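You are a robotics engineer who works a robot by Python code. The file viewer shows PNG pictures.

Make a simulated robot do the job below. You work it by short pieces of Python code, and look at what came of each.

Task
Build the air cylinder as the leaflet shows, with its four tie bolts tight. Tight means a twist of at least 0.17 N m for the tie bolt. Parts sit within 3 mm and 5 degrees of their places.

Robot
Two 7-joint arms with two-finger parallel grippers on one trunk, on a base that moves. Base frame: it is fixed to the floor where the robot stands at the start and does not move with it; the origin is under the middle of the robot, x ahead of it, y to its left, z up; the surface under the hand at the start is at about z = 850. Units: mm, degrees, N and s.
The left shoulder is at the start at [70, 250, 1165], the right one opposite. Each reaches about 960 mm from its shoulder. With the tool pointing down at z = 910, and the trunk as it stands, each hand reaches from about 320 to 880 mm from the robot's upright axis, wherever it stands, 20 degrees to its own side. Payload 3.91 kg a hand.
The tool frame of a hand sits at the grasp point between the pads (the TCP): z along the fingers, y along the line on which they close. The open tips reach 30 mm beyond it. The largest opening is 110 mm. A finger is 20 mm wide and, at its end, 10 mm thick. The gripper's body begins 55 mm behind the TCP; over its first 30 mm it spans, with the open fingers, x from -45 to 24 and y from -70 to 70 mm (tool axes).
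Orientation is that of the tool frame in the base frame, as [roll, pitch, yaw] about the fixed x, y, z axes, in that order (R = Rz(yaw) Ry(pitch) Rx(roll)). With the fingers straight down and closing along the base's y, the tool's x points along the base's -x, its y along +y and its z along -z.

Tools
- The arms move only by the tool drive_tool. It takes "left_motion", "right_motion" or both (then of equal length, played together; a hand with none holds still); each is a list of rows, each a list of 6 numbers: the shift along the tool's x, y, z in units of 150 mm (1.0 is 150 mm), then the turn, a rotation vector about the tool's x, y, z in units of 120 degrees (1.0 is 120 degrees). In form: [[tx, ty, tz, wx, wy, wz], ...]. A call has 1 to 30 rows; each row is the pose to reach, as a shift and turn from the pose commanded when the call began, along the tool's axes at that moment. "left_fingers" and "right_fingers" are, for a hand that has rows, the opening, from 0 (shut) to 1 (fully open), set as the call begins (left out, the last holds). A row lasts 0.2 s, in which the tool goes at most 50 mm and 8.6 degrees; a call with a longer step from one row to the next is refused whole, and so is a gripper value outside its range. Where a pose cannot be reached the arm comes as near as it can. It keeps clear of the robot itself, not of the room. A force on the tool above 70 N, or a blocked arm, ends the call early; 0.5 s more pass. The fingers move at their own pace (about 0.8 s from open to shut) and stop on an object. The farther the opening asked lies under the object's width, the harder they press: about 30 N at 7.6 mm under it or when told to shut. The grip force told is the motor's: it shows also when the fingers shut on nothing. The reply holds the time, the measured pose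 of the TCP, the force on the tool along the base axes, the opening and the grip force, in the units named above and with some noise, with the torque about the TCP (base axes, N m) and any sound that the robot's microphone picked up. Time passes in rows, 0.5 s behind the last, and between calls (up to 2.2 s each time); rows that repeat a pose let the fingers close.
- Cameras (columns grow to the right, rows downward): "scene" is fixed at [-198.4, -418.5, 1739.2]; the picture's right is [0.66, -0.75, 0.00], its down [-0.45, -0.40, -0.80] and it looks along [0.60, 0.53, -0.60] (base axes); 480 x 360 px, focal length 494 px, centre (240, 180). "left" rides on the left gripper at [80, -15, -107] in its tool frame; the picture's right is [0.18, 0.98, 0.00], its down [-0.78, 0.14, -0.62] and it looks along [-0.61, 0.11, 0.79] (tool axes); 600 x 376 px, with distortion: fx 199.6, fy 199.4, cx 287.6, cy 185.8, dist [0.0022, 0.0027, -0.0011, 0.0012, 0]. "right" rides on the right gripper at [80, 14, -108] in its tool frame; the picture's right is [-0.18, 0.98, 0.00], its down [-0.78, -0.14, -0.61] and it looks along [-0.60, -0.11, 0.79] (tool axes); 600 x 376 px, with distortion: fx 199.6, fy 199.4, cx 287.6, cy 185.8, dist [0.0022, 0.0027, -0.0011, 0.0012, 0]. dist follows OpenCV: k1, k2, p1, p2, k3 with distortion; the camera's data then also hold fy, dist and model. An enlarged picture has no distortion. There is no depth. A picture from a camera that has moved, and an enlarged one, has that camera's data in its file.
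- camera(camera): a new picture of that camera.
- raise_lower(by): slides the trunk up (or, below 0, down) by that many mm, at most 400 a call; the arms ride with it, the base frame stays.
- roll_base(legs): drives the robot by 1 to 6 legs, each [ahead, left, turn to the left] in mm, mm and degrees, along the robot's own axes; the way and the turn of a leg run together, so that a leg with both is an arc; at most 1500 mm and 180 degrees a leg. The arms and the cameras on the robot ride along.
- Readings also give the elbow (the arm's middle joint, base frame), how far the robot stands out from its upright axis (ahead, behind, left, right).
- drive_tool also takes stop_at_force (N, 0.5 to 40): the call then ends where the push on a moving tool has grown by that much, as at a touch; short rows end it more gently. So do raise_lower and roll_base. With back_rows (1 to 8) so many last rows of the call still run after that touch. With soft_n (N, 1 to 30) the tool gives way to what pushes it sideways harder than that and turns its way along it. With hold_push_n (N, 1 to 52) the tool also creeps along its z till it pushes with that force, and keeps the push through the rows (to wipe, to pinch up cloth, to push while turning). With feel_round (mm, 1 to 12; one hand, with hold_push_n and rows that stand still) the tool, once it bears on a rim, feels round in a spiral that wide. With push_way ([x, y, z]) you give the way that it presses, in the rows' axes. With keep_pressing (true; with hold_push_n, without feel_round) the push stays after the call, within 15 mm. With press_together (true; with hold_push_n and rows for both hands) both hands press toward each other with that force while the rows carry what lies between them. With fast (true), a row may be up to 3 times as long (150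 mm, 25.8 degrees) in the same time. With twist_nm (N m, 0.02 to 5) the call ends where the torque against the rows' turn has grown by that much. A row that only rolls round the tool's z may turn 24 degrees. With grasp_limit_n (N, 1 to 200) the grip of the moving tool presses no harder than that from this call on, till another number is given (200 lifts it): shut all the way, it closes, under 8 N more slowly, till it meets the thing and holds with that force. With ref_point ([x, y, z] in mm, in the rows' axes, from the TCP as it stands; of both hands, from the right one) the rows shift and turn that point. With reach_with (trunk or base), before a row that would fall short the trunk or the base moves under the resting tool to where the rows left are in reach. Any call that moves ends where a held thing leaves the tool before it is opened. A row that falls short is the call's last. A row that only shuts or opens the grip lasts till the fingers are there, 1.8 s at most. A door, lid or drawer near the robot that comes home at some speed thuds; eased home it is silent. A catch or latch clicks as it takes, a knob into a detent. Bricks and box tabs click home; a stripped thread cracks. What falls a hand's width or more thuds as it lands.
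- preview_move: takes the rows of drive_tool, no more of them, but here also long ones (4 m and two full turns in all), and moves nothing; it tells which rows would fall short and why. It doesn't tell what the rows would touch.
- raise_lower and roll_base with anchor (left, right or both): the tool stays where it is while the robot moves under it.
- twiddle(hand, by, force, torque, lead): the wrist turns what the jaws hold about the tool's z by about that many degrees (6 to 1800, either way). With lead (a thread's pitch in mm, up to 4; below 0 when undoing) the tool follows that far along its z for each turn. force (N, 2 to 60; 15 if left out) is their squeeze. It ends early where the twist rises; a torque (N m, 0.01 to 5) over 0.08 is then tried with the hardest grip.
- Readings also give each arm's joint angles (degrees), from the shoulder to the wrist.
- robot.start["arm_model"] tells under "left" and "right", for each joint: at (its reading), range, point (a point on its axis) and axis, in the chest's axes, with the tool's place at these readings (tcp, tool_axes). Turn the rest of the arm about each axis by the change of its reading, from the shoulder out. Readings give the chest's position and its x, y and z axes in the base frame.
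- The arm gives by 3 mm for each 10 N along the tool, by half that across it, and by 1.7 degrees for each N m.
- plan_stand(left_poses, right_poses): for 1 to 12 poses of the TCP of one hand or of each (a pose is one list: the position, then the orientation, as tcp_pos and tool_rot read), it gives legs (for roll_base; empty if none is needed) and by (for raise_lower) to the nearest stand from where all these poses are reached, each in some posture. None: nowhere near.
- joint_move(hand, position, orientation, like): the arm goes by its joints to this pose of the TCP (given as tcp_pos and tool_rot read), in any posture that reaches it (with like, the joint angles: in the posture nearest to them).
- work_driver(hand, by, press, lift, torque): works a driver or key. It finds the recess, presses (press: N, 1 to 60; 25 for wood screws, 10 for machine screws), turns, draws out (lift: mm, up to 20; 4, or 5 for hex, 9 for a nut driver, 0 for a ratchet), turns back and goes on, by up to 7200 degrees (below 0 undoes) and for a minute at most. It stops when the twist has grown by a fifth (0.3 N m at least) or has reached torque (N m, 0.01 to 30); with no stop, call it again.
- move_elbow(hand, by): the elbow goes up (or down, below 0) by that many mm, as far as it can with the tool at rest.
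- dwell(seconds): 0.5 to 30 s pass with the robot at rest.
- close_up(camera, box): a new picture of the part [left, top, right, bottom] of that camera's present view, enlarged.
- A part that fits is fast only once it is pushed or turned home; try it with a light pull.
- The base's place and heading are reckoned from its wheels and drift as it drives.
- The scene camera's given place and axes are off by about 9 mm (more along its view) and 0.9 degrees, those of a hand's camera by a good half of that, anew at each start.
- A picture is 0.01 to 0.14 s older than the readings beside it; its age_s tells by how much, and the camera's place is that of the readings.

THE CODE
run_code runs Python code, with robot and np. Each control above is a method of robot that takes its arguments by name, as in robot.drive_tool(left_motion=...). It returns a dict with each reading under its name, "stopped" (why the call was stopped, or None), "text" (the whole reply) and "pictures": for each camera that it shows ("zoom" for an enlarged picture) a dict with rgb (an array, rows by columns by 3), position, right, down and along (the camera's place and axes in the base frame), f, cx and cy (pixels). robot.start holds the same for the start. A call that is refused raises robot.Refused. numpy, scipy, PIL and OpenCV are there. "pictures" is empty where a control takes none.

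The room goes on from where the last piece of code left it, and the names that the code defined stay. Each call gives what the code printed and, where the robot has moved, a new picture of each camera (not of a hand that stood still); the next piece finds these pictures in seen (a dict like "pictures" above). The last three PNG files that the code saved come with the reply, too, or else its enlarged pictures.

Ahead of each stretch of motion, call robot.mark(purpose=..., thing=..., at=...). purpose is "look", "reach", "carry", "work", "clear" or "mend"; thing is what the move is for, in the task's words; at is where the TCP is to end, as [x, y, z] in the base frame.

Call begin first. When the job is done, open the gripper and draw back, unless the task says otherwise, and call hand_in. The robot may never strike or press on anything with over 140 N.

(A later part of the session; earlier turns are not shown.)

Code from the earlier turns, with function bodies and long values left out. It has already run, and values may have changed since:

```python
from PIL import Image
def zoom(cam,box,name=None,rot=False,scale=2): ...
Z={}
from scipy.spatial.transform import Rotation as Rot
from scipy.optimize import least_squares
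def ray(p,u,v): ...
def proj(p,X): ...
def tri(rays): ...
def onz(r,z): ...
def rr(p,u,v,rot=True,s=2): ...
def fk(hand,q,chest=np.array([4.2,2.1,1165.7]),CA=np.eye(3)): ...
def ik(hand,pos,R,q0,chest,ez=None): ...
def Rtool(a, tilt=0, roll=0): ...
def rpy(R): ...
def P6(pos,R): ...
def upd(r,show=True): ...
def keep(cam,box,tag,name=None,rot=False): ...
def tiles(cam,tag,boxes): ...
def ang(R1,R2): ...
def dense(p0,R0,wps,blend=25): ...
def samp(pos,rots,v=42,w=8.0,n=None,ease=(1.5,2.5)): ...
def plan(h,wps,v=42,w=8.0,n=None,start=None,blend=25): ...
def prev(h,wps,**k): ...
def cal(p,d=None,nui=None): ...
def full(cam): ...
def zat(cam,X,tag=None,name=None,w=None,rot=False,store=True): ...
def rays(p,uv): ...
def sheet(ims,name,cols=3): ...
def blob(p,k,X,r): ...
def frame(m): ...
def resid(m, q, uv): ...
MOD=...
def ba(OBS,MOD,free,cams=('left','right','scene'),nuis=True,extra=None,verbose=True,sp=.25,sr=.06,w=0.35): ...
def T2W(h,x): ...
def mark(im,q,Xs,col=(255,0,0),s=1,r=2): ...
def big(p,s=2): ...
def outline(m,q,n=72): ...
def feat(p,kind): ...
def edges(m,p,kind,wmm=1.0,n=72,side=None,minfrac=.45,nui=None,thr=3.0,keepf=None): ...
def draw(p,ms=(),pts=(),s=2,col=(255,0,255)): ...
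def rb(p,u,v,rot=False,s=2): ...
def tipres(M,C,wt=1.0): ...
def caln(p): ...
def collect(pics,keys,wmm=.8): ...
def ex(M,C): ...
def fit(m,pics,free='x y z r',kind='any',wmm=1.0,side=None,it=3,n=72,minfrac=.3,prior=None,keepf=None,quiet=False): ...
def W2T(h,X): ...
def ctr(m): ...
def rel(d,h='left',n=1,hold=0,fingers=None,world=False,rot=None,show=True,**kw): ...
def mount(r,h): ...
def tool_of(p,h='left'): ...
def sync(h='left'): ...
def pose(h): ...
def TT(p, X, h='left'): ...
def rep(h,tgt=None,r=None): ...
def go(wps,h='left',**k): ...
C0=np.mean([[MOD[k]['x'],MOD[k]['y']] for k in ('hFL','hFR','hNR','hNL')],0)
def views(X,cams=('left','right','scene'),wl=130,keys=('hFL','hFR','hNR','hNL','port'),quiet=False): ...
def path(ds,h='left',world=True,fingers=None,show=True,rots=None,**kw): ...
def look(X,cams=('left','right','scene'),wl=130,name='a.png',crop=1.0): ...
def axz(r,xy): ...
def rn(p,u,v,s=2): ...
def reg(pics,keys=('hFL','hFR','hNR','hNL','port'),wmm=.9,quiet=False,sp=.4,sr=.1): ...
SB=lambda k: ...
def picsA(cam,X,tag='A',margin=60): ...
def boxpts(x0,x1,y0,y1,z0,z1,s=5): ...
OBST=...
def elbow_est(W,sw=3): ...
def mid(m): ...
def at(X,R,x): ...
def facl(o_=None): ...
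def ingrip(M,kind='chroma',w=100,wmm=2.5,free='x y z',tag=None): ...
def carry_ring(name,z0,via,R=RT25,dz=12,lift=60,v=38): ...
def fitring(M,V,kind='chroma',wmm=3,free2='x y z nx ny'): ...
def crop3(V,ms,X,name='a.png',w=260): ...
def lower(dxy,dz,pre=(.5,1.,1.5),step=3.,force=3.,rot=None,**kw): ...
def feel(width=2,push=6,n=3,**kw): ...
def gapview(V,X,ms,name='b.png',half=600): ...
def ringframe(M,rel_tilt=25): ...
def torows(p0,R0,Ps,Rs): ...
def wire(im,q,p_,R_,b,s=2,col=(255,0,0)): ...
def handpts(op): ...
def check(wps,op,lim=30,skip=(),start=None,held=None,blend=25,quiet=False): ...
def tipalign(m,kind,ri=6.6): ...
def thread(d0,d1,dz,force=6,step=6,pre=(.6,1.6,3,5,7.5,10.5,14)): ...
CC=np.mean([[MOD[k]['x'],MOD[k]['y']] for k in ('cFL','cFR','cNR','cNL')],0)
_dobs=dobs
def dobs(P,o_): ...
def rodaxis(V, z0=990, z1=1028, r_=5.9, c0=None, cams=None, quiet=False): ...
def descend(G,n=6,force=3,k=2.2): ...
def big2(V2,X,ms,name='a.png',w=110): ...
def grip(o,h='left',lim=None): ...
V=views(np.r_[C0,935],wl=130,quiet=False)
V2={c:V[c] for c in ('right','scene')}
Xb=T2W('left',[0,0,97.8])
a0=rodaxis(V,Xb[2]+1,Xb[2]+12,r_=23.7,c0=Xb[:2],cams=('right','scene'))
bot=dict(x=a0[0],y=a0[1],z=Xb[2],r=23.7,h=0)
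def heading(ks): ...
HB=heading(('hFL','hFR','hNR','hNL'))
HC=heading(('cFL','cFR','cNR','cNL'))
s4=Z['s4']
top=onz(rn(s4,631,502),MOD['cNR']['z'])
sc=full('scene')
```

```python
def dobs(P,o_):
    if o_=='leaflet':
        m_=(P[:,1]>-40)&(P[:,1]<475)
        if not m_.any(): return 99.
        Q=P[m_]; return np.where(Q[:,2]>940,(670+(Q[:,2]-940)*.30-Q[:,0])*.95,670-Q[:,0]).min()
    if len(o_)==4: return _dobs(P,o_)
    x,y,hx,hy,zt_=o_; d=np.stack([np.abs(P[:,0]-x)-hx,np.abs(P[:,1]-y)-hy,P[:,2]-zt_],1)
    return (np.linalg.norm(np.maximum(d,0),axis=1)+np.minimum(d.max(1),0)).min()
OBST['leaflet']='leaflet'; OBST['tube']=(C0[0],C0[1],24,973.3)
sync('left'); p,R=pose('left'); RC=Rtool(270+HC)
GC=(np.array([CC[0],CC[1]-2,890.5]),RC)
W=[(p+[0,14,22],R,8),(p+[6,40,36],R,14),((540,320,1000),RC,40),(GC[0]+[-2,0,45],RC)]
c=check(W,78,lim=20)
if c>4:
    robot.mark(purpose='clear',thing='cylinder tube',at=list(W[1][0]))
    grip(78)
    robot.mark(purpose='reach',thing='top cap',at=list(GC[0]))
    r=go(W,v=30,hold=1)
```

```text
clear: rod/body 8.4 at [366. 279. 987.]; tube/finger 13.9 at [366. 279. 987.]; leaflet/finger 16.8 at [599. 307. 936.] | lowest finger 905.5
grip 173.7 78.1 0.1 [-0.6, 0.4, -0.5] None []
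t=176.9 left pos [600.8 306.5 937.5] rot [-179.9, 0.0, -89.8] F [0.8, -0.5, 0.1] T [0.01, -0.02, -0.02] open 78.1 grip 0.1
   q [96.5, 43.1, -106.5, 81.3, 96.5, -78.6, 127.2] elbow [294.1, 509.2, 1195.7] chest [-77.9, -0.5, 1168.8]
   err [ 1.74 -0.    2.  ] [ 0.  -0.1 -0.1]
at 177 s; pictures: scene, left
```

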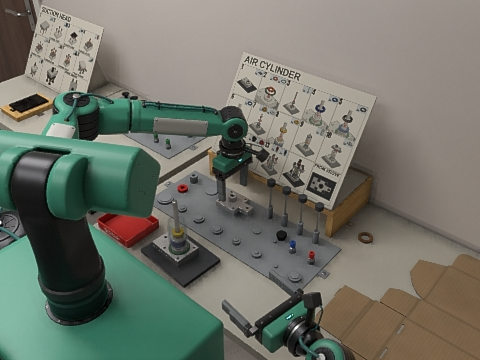

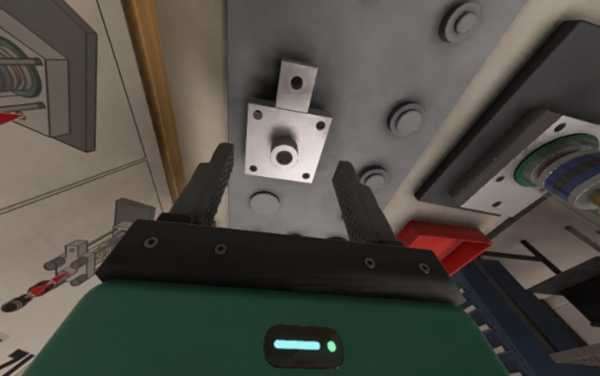

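```python
def capfit(pics,c0,free=(0,1,3),wmm=2.0,keys=('cFL','cFR','cNR','cNL','cEar'),quiet=False):
    # pose of the cap (x,y,z of its top centre, heading, nx, ny) from its holes
    LOC={'cFL':(25.95,25.95,3.55),'cFR':(25.95,-25.95,3.55),'cNR':(-25.95,-25.95,3.55),'cNL':(-25.95,25.95,3.55),'cEar':(0,-53.7,4.2)}
    c=np.array(c0,float); free=list(free)
    def models(c):
        F=frame(dict(nx=c[4],ny=c[5]))@Rot.from_euler('z',c[3],degrees=True).as_matrix()
        return {k:dict(zip('xyz',c[:3]+F@[LOC[k][0],LOC[k][1],0]),r=LOC[k][2],nx=c[4],ny=c[5]) for k in keys}
    for it in range(3):
        O=[]; M=models(c)
        for p_ in pics:
            for k in keys:
                E=edges(M[k],p_,'dark',wmm if it==0 else .7,30,minfrac=.7)
                if E is None: continue
                q=caln(p_); s=least_squares(lambda x:resid(dict(M[k],x=x[0],y=x[1],r=x[2]),q,E),[M[k]['x'],M[k]['y'],M[k]['r']],loss='soft_l1',f_scale=.1)
                if np.median(np.abs(s.fun))<.12 and abs(s.x[2]-M[k]['r'])<.45: O.append((k,q,E,p_['cam']))
        if not O: print('no cap holes'); return c,M
        def f(x):
            cc=c.copy(); cc[free]=x; M_=models(cc); R_=[resid(M_[k],q,E) for k,q,E,_ in O]
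            return np.concatenate([r_-np.median(r_) for r_ in R_]+[(x-np.array(c0,float)[free])*.02])
        s=least_squares(f,c[free],loss='soft_l1',f_scale=.1); c[free]=s.x
    if not quiet: print('cap',c[:4],c[4:].round(4).tolist(),sorted({(k,cam[0]) for k,_,_,cam in O}),'rms',round(float(np.sqrt(np.mean(s.fun**2))),3))
    return c,models(c)
sync('left'); print(pose('left')[0],rpy(pose('left')[1]))
ps=[zat('left',ctr(MOD[k]),store=False) for k in ('cFL','cFR','cNR','cNL','cEar')]
c,M=capfit(ps,[CC[0],CC[1],878.1,HC,0,0],free=(0,1,2,3))
Vg=views(np.r_[C0,940],cams=('right','scene'),quiet=True)
a1=rodaxis(Vg,945,968,r_=23.9)
crop3(Vg,[dict(x=a1[0],y=a1[1],z=973,r=24,h=0)],np.r_[C0,955],w=300)
```

```text
[599.24 305.1  935.84] [179.95   0.09 -89.74]
cap [600.26 308.25 877.13   0.38] [0.0, 0.0] [('cEar', 'l'), ('cFL', 'l'), ('cFR', 'l'), ('cNL', 'l'), ('cNR', 'l')] rms 0.096
axis [366.77 276.5 ] [('right', np.float64(0.0), np.float64(23.95)), ('scene', np.float64(0.0), np.float64(23.95))]
at 177 s; pictures: a.png
```

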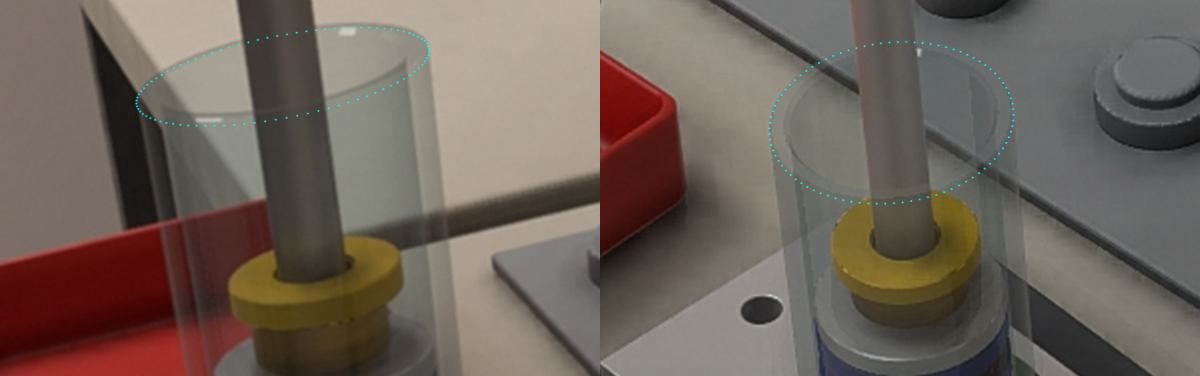

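```python
from PIL import Image
for c in ('left','right','scene'):
    p=full(c); Image.fromarray(p['rgb']).resize((p['rgb'].shape[1]*2,p['rgb'].shape[0]*2),Image.BICUBIC).save(f'f_{c}.png')
import os; print(sorted(os.listdir('.')))
print(Z.keys())
rep('left')
```

```text
['.link', '.mark', '.new', '.shown', 'a.png', 'b.png', 'c.png', 'f_left.png', 'f_right.png', 'f_scene.png', 'now.json', 'pics', 'printed.txt']
dict_keys(['s1', 's2', 's3', 's4', 'r1', 'l1', 'r_wash0', 'r_blue0', 'l_wash0', 'l_blue0', 'r_all0', 'l_all0', 'sfix', 'lfix', 'srod', 'left_B_green', 'right_B_green', 'scene_B_green', 'left_B_orange', 'right_B_orange', 'scene_B_orange', 'right_B_black', 'scene_B_black', 'right_B_yellow', 'scene_B_yellow', 'left_B_red', 'right_B_red', 'scene_B_red', 'left_B_brass', 'right_B_brass', 'scene_B_brass', 'right_B_blue1', 'scene_B_blue1', 'right_B_blue2', 'scene_B_blue2', 'right_B_washer', 'scene_B_washer', 'right_B_knob', 'scene_B_knob', 'right_B_bluefit', 'scene_B_bluefit', 'right_B_redfit', 'scene_B_redfit', 'right_B_cap', 'scene_B_cap', 'right_B_fix', 'scene_B_fix', 'left_B_rod', 'right_B_rod', 'scene_B_rod', 'right_B_rodtop', 'scene_B_rodtop', 'left_B_tube', 'right_B_tube', 'scene_B_tube', 'right_B_tubetop', 'scene_B_tubetop', 'right_B_bolt1', 'scene_B_bolt1', 'right_B_bolt2', 'scene_B_bolt2', 'right_B_bolt3', 'scene_B_bolt3', 'right_B_bolt4', 'scene_B_bolt4', 'tipB-1', 'tipB1', 'rtipB', 'Egreen', 'Eorange', 'Ered', 'FhFR', 'FhNR', 'Fport', 'Forange', 'FcNR', 'FcNL', 'Fbrass', 'Fblack', 'Jwash', 'Jyel', 'Kwash', 'Kknob', 'Kbfit', 'Krfit', 'Kyel'])
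t=176.9 left pos [600.8 306.5 937.5] rot [-179.9, 0.0, -89.8] F [0.8, -0.5, 0.1] T [0.01, -0.02, -0.02] open 78.1 grip 0.1
   q [96.5, 43.1, -106.5, 81.3, 96.5, -78.6, 127.2] elbow [294.1, 509.2, 1195.7] chest [-77.9, -0.5, 1168.8]
at 177 s; pictures: f_left.png, f_right.png, f_scene.png
```

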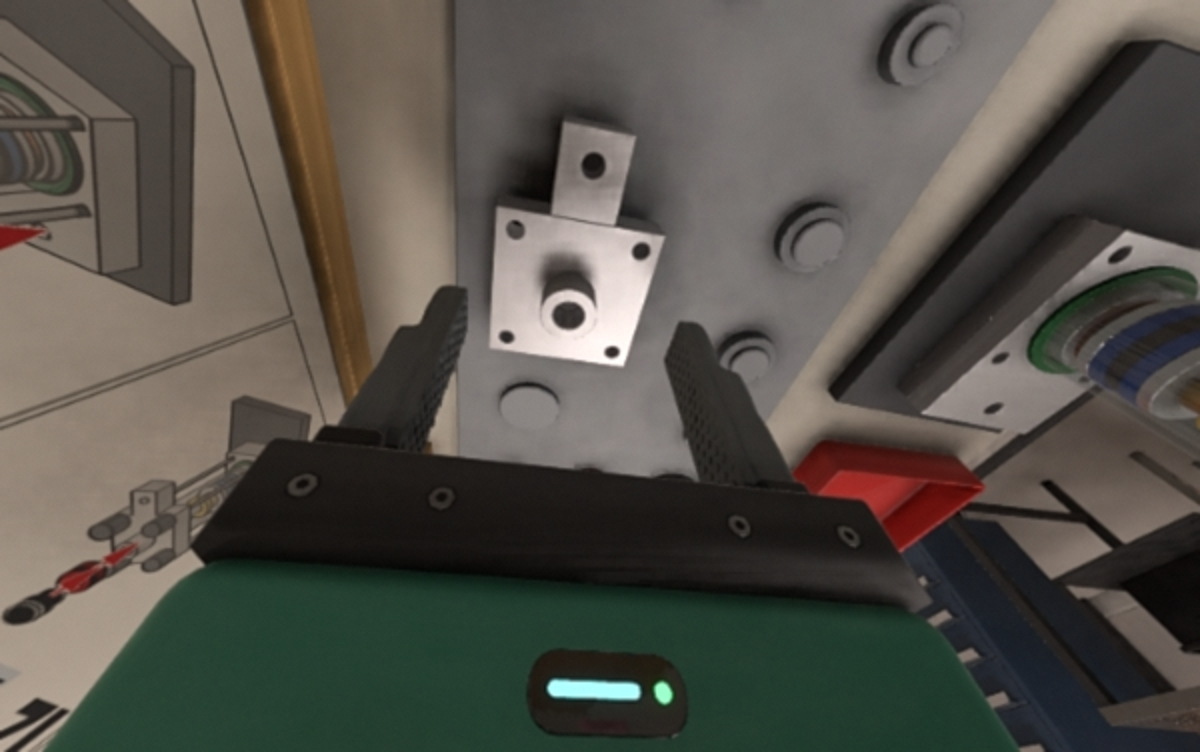

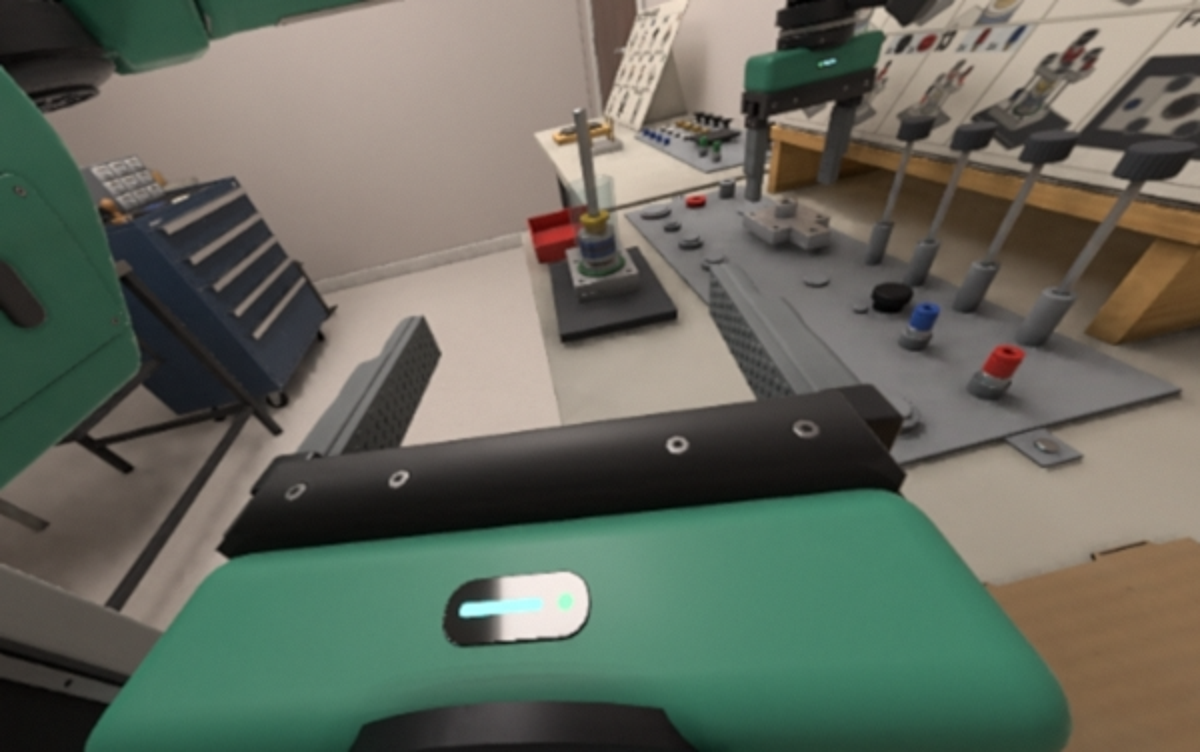

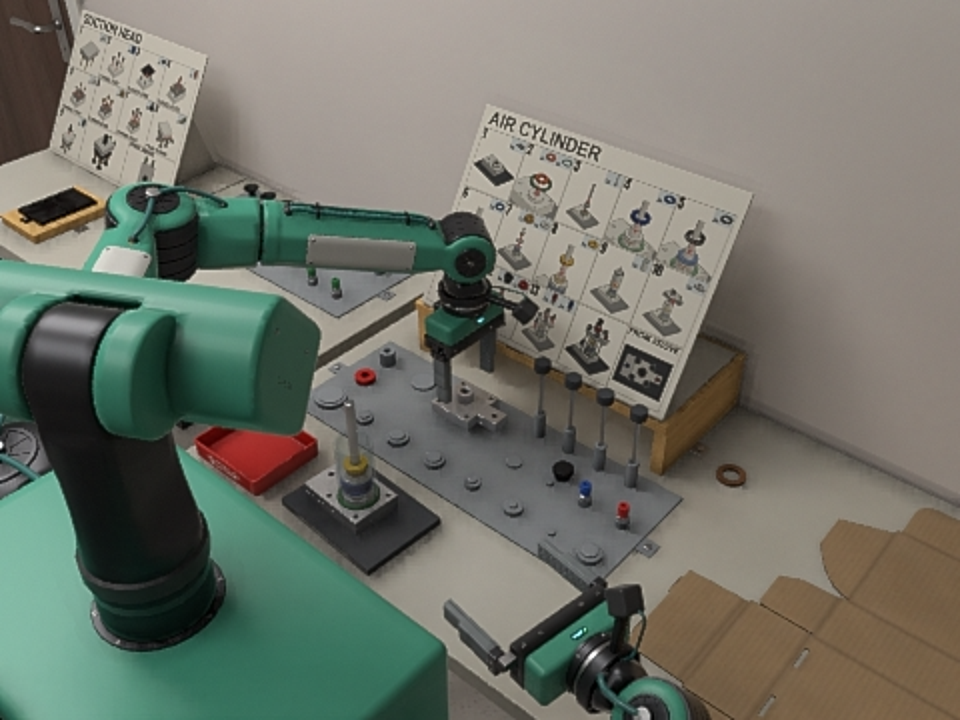

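```python
a=robot.close_up(camera='scene',box=[280,150,360,210])['pictures']['zoom']['rgb']
b=robot.close_up(camera='scene',box=[300,120,380,180])['pictures']['zoom']['rgb']
c=robot.close_up(camera='right',box=[470,0,600,82])['pictures']['zoom']['rgb']
for n,i in zip('abc',(a,b,c)): Image.fromarray(i).resize((i.shape[1]*2,i.shape[0]*2),Image.BICUBIC).save(n+'.png')
```

```text
at 177 s; pictures: a.png, b.png, c.png
```

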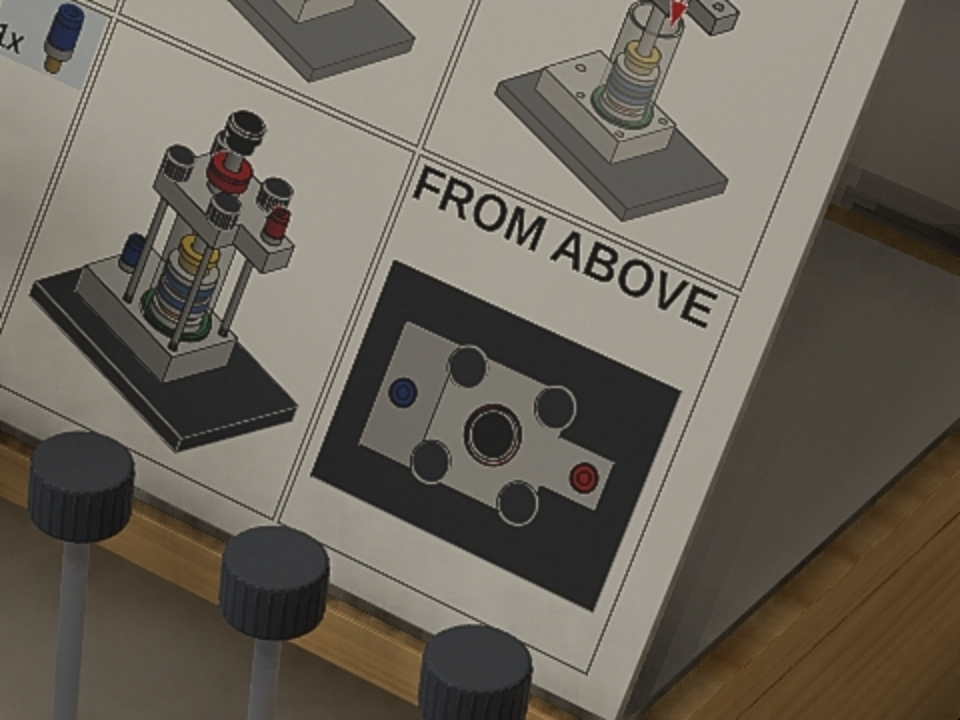

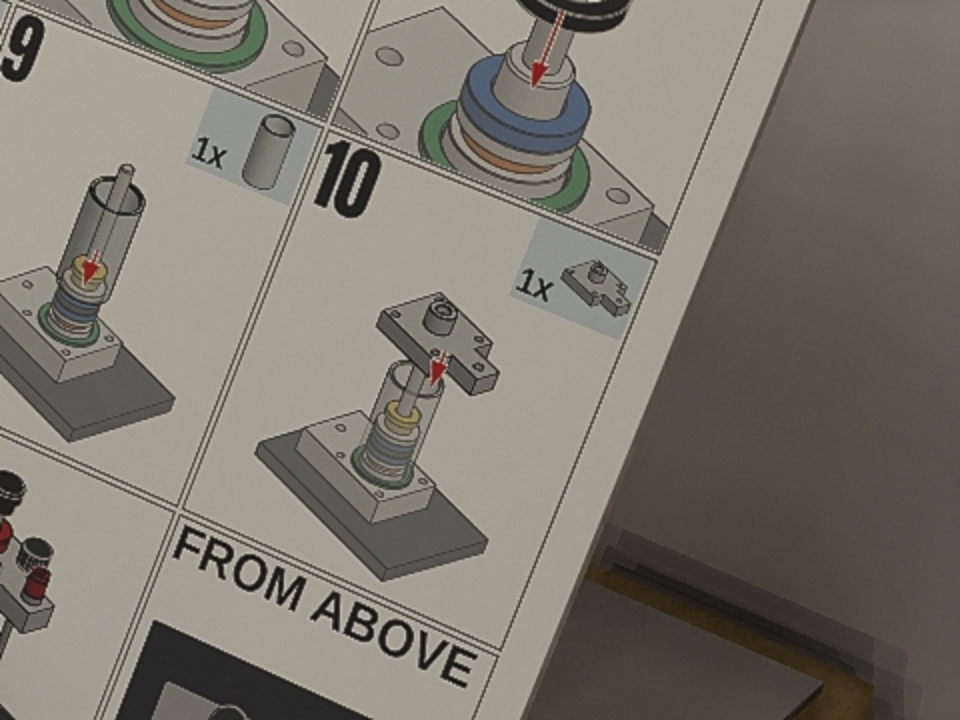

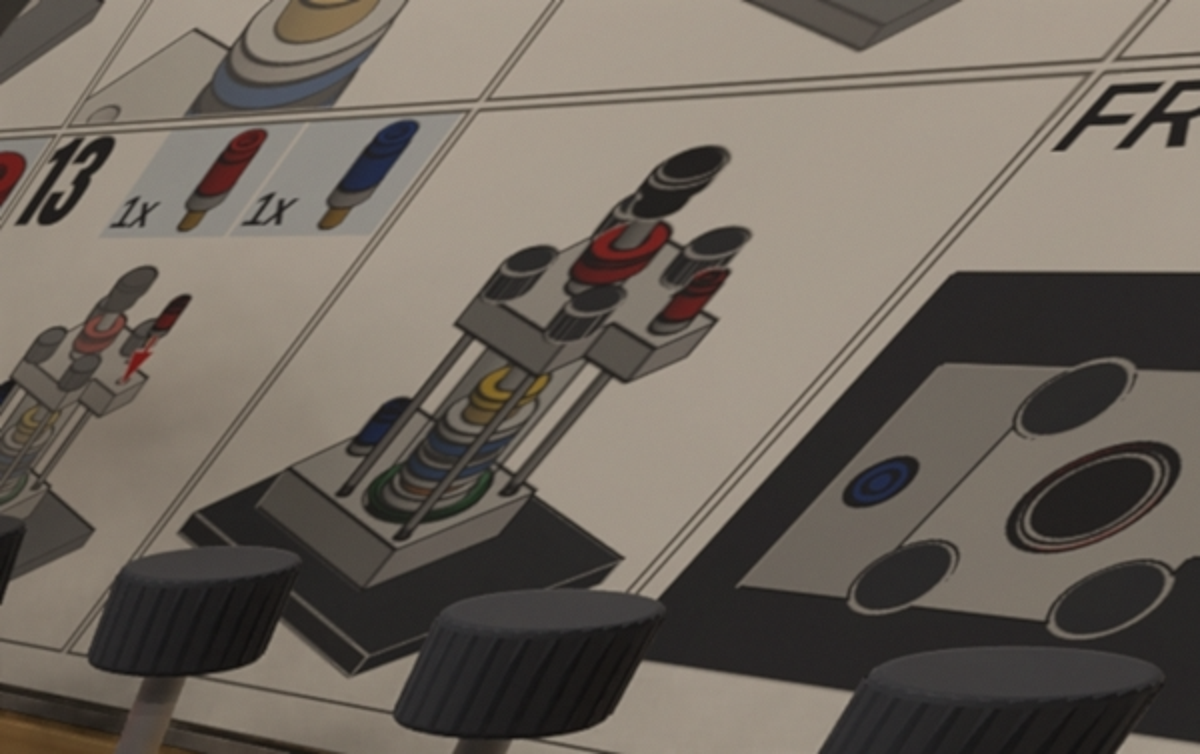

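```python
sync('left'); print(pose('left')[0],rpy(pose('left')[1]))
GC=(np.array([600.26,305.8,890.0]),Rtool(270.38))
print(check([GC],78,lim=15,skip=('capboss',)))
robot.mark(purpose='reach',thing='top cap',at=[float(x) for x in GC[0]])
r=descend(GC,n=5,force=4)
if not r['stopped']:
    grip(0,lim=30)
```

```text
[599.24 305.1  935.84] [179.95   0.09 -89.74]
  clear: bolt1/cam 2.9 at [600. 306. 890.]; cap/finger 4.8 at [600. 306. 906.]; leaflet/body 13.4 at [600. 306. 890.]; leaflet/finger 14.9 at [600. 306. 891.] | lowest finger 860.0
2.9082349750907195
t=179.1 left pos [600.9 306.2 890.4] rot [-179.9, 0.0, -89.8] F [-0.1, 0.3, 0.1] T [0.02, -0.03, 0.01] open 78.1 grip 0.1
   q [92.3, 42.5, -106.7, 80.0, 94.2, -75.1, 127.0] elbow [296.5, 506.3, 1173.6] chest [-77.8, -0.5, 1168.8]
   err [0.64 0.4  0.4 ] [ 0.   -0.1  -0.18]
grip 180.1 67.8 29.7 [0.9, -1.0, 1.9] None []
at 180 s; pictures: scene, left
```

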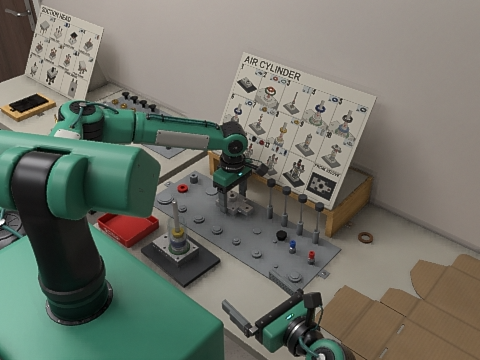

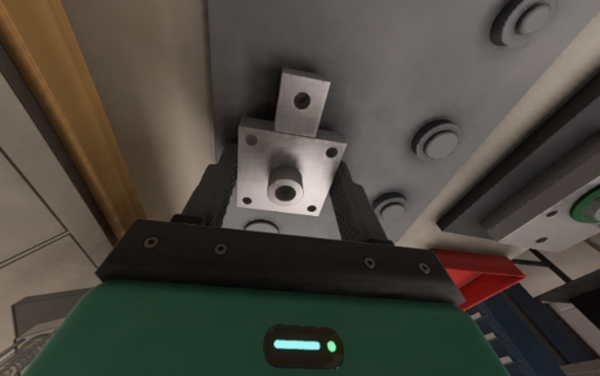

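```python
sync('left'); print(pose('left')[0],rpy(pose('left')[1]))
def cappics(c,cams=('left',)):
    F=Rot.from_euler('z',c[3],degrees=True).as_matrix(); ps=[]
    for l in [(25.95,25.95),(25.95,-25.95),(-25.95,-25.95),(-25.95,25.95),(0,-53.7)]:
        z=zat('left',np.array(c[:3])+F@[l[0],l[1],0],store=False)
        if z is not None: ps.append(z)
    return ps
c0=[600.26,308.25,877.1,0.38,0,0]
ps=cappics(c0)
cc,M=capfit(ps,c0,free=(0,1,2,3))
cc2,M2=capfit(ps,list(cc),free=(0,1,2,3,4,5))
zb=zat('left',cc[:3]+[0,0,16],store=False,w=100)
mb,E=fit(dict(x=cc[0],y=cc[1],z=cc[2]+16,r=6.3,nx=0,ny=0),[zb],'x y r',kind='dark',wmm=2)
print('cap in tool',TT(ps[0],cc[:3]),'bore',TT(zb,ctr(mb)))
Image.fromarray(draw(zb,[mb]+list(M.values()),s=2)).save('a.png')
zz=zat('right',cc[:3],store=False); Image.fromarray(draw(zz,list(M.values()),s=2)).save('b.png')
```

```text
[600.05 305.11 891.15] [179.96   0.03 -89.8 ]
cap [599.99 307.79 877.91   0.31] [0.0, 0.0] [('cEar', 'l'), ('cFL', 'l'), ('cFR', 'l'), ('cNL', 'l'), ('cNR', 'l')] rms 0.089
cap [599.99 307.75 877.98   0.27] [-0.0038, 0.0009] [('cEar', 'l'), ('cFL', 'l'), ('cFR', 'l'), ('cNL', 'l'), ('cNR', 'l')] rms 0.082
{'x': 600.02, 'y': 307.83, 'z': np.float64(893.91), 'r': 7.03, 'nx': 0, 'ny': 0} ['l:72:0.01']
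cap in tool [-2.68  0.04 13.24] bore [-2.73  0.02 -2.76]
at 180 s; pictures: a.png, b.png
```

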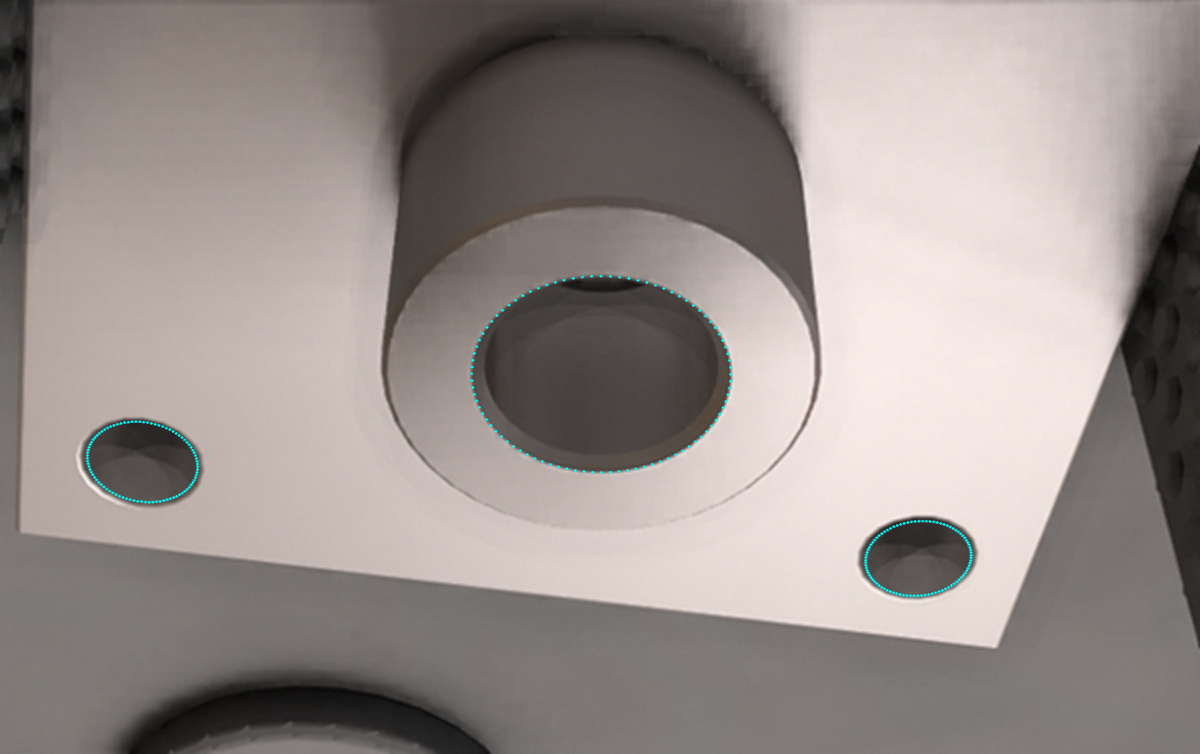

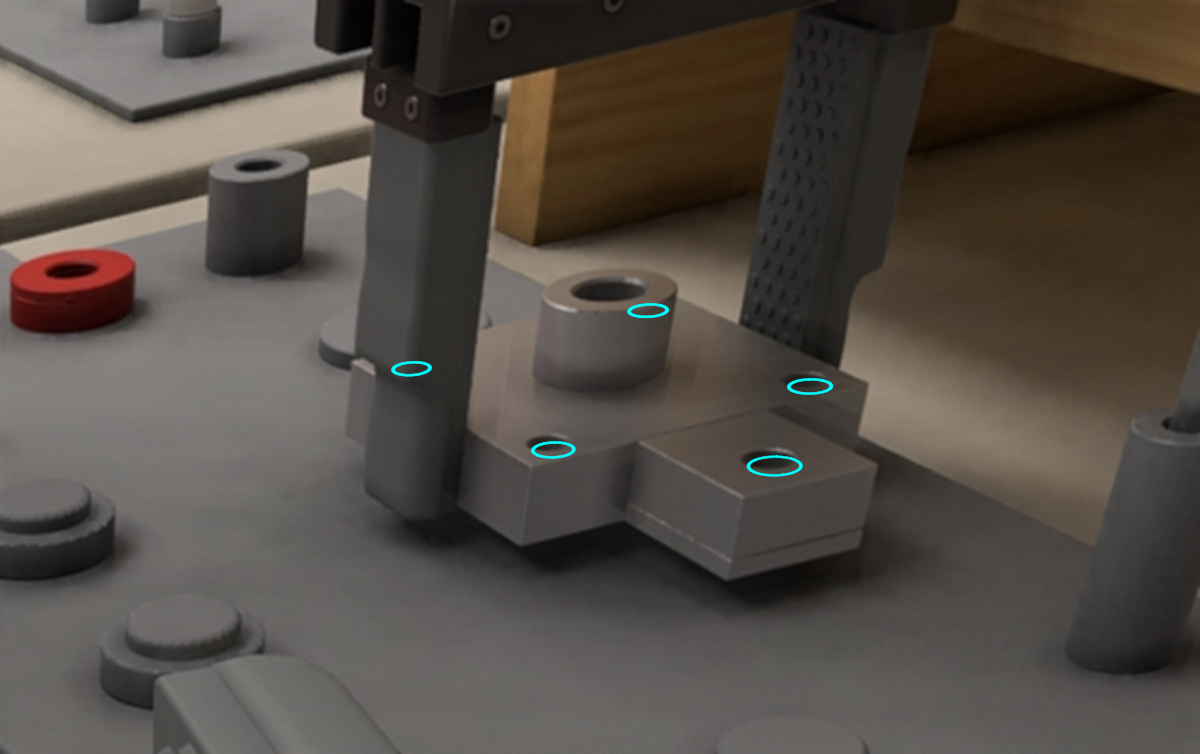

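```python
CAPT=np.array([-2.70,0.03,13.24]); dH=0.29-(rpy(pose('left')[1])[2]+90)
print('dH',dH)
RP=Rtool(270+HB-dH)
RODC=np.array([366.75,276.35])
HOV=at([*RODC,1034.3+6+22],RP,CAPT)
p0,R0=pose('left')
held=np.r_[boxpts(-38,32,-35,35,13,35.3,3),boxpts(30,66,-12,12,13,31,3)]
wps=[(p0+[0,0,60],R0,30),(np.array([480,290,1085.]),RP,50),HOV]
for k in ('cap','capboss','ear'): OBST.pop(k,None)
d=check(wps,68,held=held); prev('left',wps)
if d>2:
    robot.mark(purpose='carry',thing='top cap',at=[float(x) for x in at([*RODC,989],RP,CAPT)[0]])
    go(wps,v=36)
```

```text
dH 0.09015596056512093
  clear: bolt1/cam 3.4 at [600. 305. 893.]; rod/held 6.2 at [ 367.  274. 1076.]; rod/finger 13.9 at [ 394.  278. 1078.]; leaflet/body 14.5 at [600. 305. 893.]; leaflet/finger 20.3 at [600. 305. 917.] | lowest finger 863.1
left 11 rows: every row is in reach
t=182.8 left pos [ 365.3  275.1 1074.5] rot [-179.9, -0.3, -93.6] F [-0.2, 0.0, -1.7] T [-0.01, 0.03, -0.01] open 67.8 grip 29.8
   q [114.5, 62.6, -101.1, 126.2, 105.2, -91.8, 149.3] elbow [172.7, 595.3, 1245.9] chest [-77.9, -0.5, 1167.7]
   err [-1.31  1.45 -1.04] [-0.31 -0.08 -0.02]
at 183 s; pictures: scene, left
```

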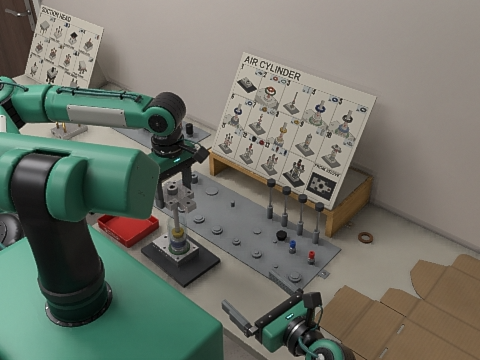

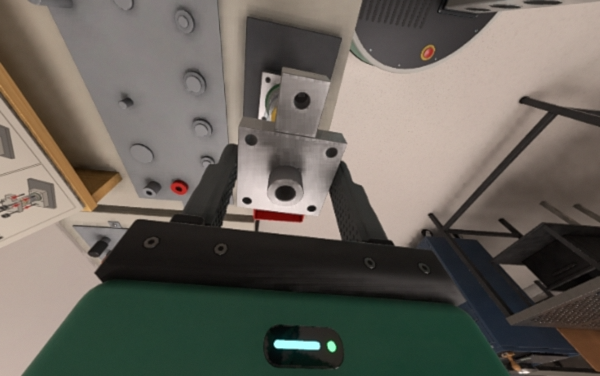

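```python
sync('left'); p,R=pose('left'); print(p,rpy(R))
Xc=p+R@CAPT; print('cap top centre by reading',Xc)
V=views(Xc+[0,0,-15],cams=('right','scene'))
c0=[*Xc,HB,0,0]
ps=cappics(c0); cc,M=capfit(ps,c0,free=(0,1,2,3,4,5)); print('in tool',TT(ps[0],cc[:3]))
ccs,Ms=capfit([V['scene']],list(cc),free=(0,1))
ax=rodaxis(V,z0=985,z1=1025)
for c in V:
    for z_,r_,nm in ((Xc[2]+8,12.5,'boss'),):
        pass
sheet([draw(V['right'],list(M.values())+[dict(x=cc[0],y=cc[1],z=cc[2]-22,r=19.4,nx=0,ny=0),dict(x=cc[0],y=cc[1],z=cc[2]+16,r=12.5,nx=0,ny=0)],s=1)],'c.png',cols=1)
ms=list(M.values())+[dict(x=cc[0],y=cc[1],z=cc[2]-22,r=19.4,nx=0,ny=0),dict(x=cc[0],y=cc[1],z=cc[2]+16,r=12.5,nx=0,ny=0),dict(x=cc[0],y=cc[1],z=cc[2]+16,r=7.03,nx=0,ny=0),dict(x=ax[0],y=ax[1],z=1034.3,r=5.9,nx=0,ny=0)]
Image.fromarray(draw(V['right'],ms,s=2)).save('a.png'); Image.fromarray(draw(V['scene'],ms,s=2)).save('b.png')
```

```text
[ 364.64  274.46 1073.35] [179.98  -0.26 -93.56]
cap top centre by reading [ 364.77  277.1  1060.1 ]
reg ('right', 'g73') ['hFL', 'hFR', 'hNR', 'hNL'] [ 0.21  0.67 -0.08 -0.03  0.09  0.01]
reg ('scene', 'g74') ['hFR', 'hNR', 'hNL', 'port'] [-0.02 -0.02  0.1  -0.    0.    0.01]
cap [ 364.77  277.02 1060.16   -3.51] [-0.0052, 0.0059] [('cEar', 'l'), ('cFL', 'l'), ('cFR', 'l'), ('cNL', 'l'), ('cNR', 'l')] rms 0.073
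in tool [-2.62  0.03 13.18]
cap [ 365.67  278.1  1060.16   -3.51] [-0.0052, 0.0059] [('cEar', 's'), ('cFL', 's'), ('cFR', 's'), ('cNR', 's')] rms 0.11
axis [367.16 276.43] [('right', np.float64(0.0), np.float64(5.85)), ('scene', np.float64(-0.05), np.float64(5.9))]
at 183 s; pictures: c.png, a.png, b.png
```

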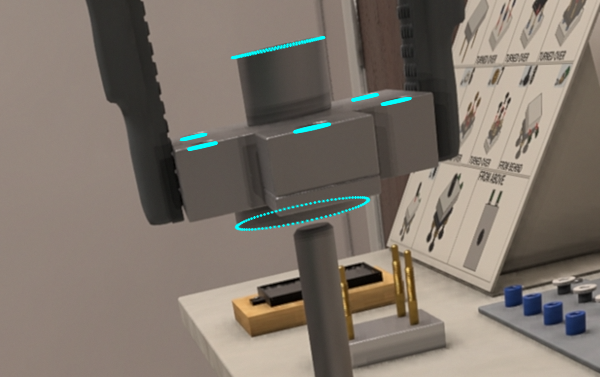

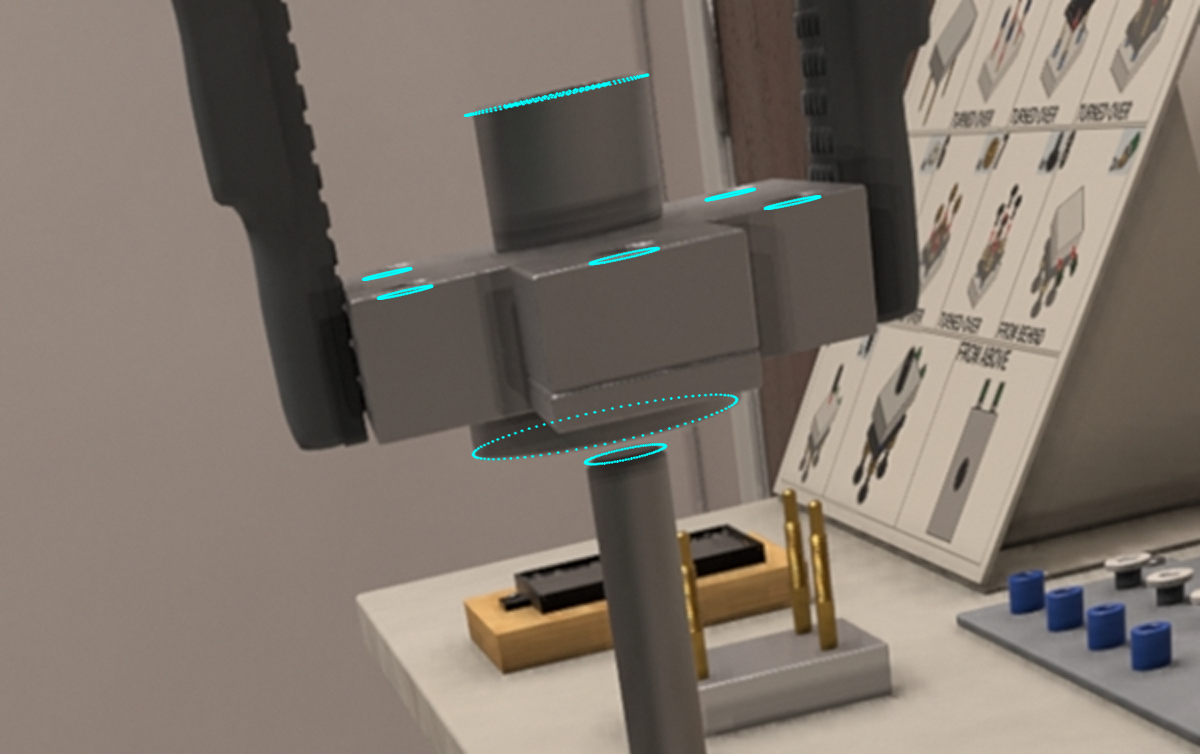

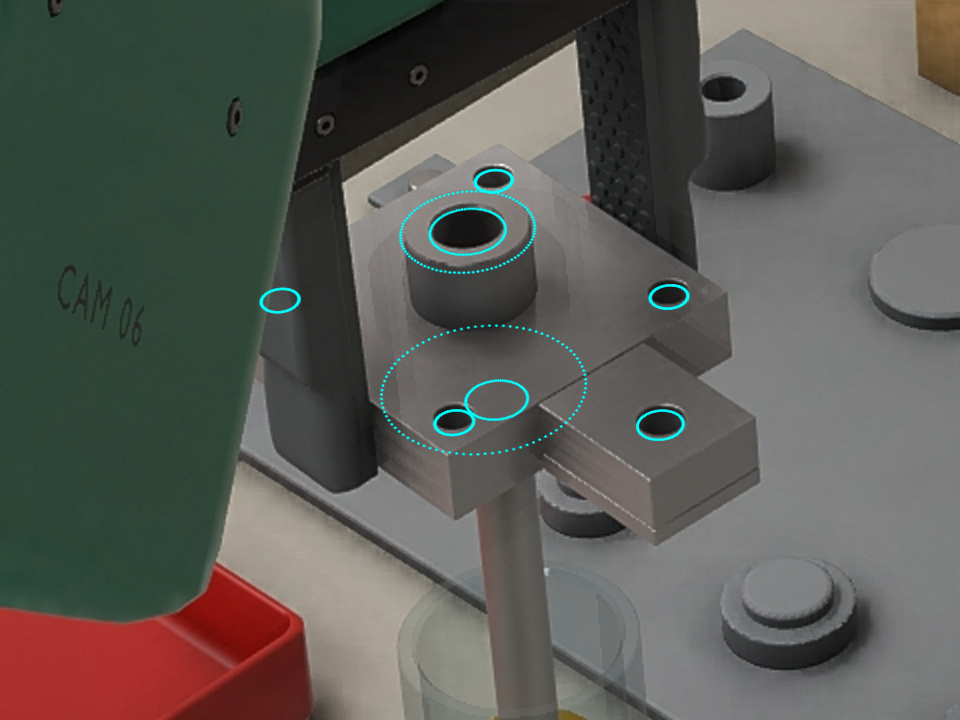

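```python
ab=rodaxis(V,z0=cc[2]+7,z1=cc[2]+15,r_=12.0,c0=[365.6,277.3])
ax=rodaxis(V,z0=1000,z1=1012); ax2=rodaxis(V,z0=1015,z1=1031,cams=('right',))
# with z from the right camera (boss top edge on) and the holes in the scene picture
for dz in (0,.5,1.):
    c_=list(cc); c_[2]+=dz; c_[4]=c_[5]=0
    capfit([V['scene']],c_,free=(0,1,3))
# left camera: registered on the block's FR hole
zl=zat('left',ctr(MOD['hFR']),store=False)
m_,E=fit(MOD['hFR'],[zl],'x y r',kind='dark',wmm=2); print(ctr(MOD['hFR']))
```

```text
axis [365.84 278.46] [('right', np.float64(0.0), np.float64(12.35)), ('scene', np.float64(0.0), np.float64(11.95))]
axis [367.56 276.99] [('right', np.float64(-0.1), np.float64(6.05)), ('scene', np.float64(0.0), np.float64(5.9))]
axis [367.24 276.31] [('right', np.float64(0.0), np.float64(5.9))]
cap [ 365.72  278.25 1060.16   -3.32] [0.0, 0.0] [('cEar', 's'), ('cFL', 's'), ('cFR', 's'), ('cNR', 's')] rms 0.107
cap [ 365.32  277.77 1060.66   -3.33] [0.0, 0.0] [('cEar', 's'), ('cFL', 's'), ('cFR', 's'), ('cNR', 's')] rms 0.11
cap [ 364.88  277.27 1061.16   -3.28] [0.0, 0.0] [('cEar', 's'), ('cFL', 's'), ('cFR', 's'), ('cNR', 's')] rms 0.116
{'x': 391.63, 'y': 248.56, 'z': np.float64(886.05), 'r': 3.58} ['l:72:0.03']
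[391.47 248.83 886.05]
at 183 s; pictures: 1121_zoom.png
```

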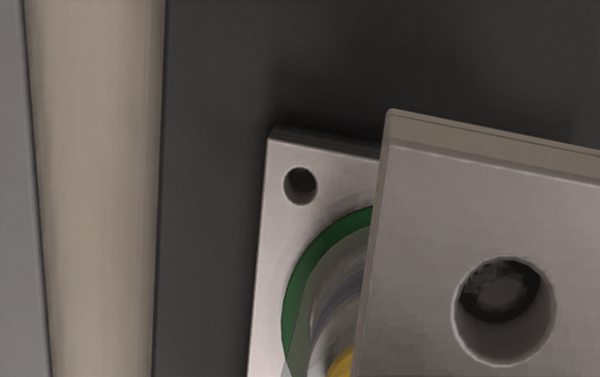

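```python
sync('left'); p,R=pose('left')
rv=np.degrees(Rot.from_matrix(RP@R.T).as_rotvec()); print(rv)
zs=[.5,1.4,2.6,4,5.5,7.5,10.5,15,20,26,32,38,44,50,55,59,62,64,65.5,67,68.5,70,71,72,73]
r=path([[1.9,-1.0,-z] for z in zs],rots=[rv*[.7,.7,1]]*len(zs),stop_at_force=6)
```

```text
[ 0.25 -0.04 -0.02]
t=188.3 left pos [ 368.5  275.2 1005.4] rot [-179.9, 0.1, -93.4] F [-1.6, 0.4, 0.4] T [0.0, 0.06, 0.02] open 67.8 grip 29.7
   q [106.8, 62.8, -105.2, 127.7, 95.5, -85.0, 150.3] elbow [183.1, 596.2, 1223.7] chest [-78.6, 1.3, 1171.0]
   err [1.96 1.74 5.05] [ 0.17 -0.12  0.18]
at 188 s; pictures: scene, left
```

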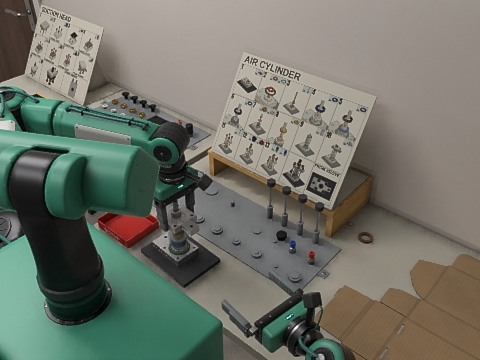

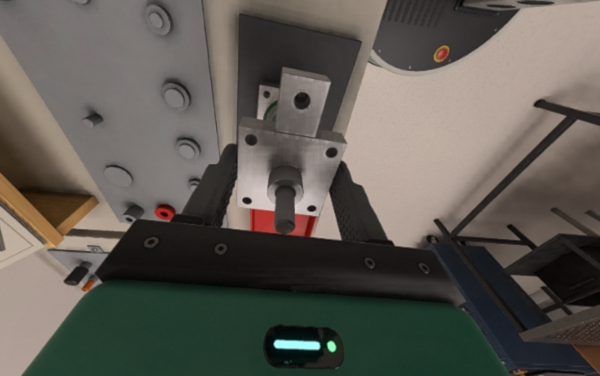

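```python
print(r['text'])
sync('left'); p,R=pose('left'); print(p,rpy(R))
Xc=p+R@CAPT; print('cap top centre by reading',Xc)
V=views(Xc+[0,0,-15],cams=('right','scene'))
c0=[*Xc,HB,0,0]
ps=cappics(c0); cc,M=capfit(ps,c0,free=(0,1,2,3,4,5)); print('in tool',TT(ps[0],cc[:3]))
ccs,Ms=capfit([V['scene'],V['right']],list(cc[:4])+[0,0],free=(0,1,2,3))
ax=rodaxis(V,z0=1015,z1=1030)
zl=zat('left',ctr(MOD['hFR']),store=False)
m_,E=fit(MOD['hFR'],[zl],'x y r',kind='dark',wmm=2); print(ctr(MOD['hFR']))
ms=list(Ms.values())+[dict(x=cc[0],y=cc[1],z=cc[2]-22,r=19.4,nx=0,ny=0),dict(x=366.8,y=276.5,z=973,r=24,nx=0,ny=0)]
Image.fromarray(draw(V['right'],ms,s=2)).save('a.png'); Image.fromarray(draw(V['scene'],ms,s=2)).save('b.png')
```

```text
time: 188.3
left_tcp_pos: [368.5, 275.2, 1005.4]
left_tool_rot: [-179.9, 0.1, -93.4]
left_wrist_force: [-1.6, 0.4, 0.4]
left_torque: [0.0, 0.06, 0.02]
left_opening: 67.8
left_grasp_force: 29.7
left_joint angles: [106.8, 62.8, -105.2, 127.7, 95.5, -85.0, 150.3]
left_elbow: [183.1, 596.2, 1223.7]
right_tcp_pos: [297.5, -26.9, 999.8]
right_tool_rot: [169.5, -88.0, 90.8]
right_wrist_force: [0.8, 0.2, -0.6]
right_torque: [-0.03, 0.02, -0.01]
right_opening: 109.9
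right_grasp_force: 0.0
right_joint angles: [50.1, 56.5, -79.7, 136.9, -69.6, 2.4, -52.7]
right_elbow: [173.8, -571.1, 1022.3]
left joints allow a turn about the tool's z of: [320.0, -20.0]
trunk travel left (down, up): [-604.0, 336.0]
robot x, y, heading: [-80.8, 3.5, -0.0]
stands out: [506.0, 290.0, 672.0, 645.0]
chest position: [-78.6, 1.3, 1171.0]
chest axes: [[1.0, -0.0014, -0.0026], [0.0014, 1.0, -0.0002], [0.0026, 0.0002, 1.0]]
[ 367.09  274.46 1002.8 ] [-179.91    0.02  -93.57]
cap top centre by reading [367.25 277.16 989.56]
reg ('right', 'g75') ['hFR', 'hNR', 'hNL'] [ 0.27  0.47 -0.12 -0.07  0.08  0.06]
reg ('scene', 'g76') ['hFR', 'hNL', 'port', 'hNR'] [-0.01 -0.02  0.08 -0.    0.    0.01]
cap [367.25 277.09 989.61  -3.53] [-0.0069, 0.0011] [('cEar', 'l'), ('cFL', 'l'), ('cFR', 'l'), ('cNL', 'l'), ('cNR', 'l')] rms 0.069
in tool [-2.63  0.03 13.19]
cap [368.6  277.02 990.08  -3.19] [0.0, 0.0] [('cEar', 'r'), ('cEar', 's'), ('cFR', 'r'), ('cFR', 's'), ('cNL', 'r'), ('cNR', 'r'), ('cNR', 's')] rms 0.128
axis [368.94 277.11] [('right', np.float64(0.0), np.float64(5.95)), ('scene', np.float64(0.0), np.float64(5.95))]
{'x': 390.38, 'y': 249.03, 'z': np.float64(886.05), 'r': 3.56} ['l:72:0.02']
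[391.47 248.83 886.05]
at 188 s; pictures: a.png, b.png
```

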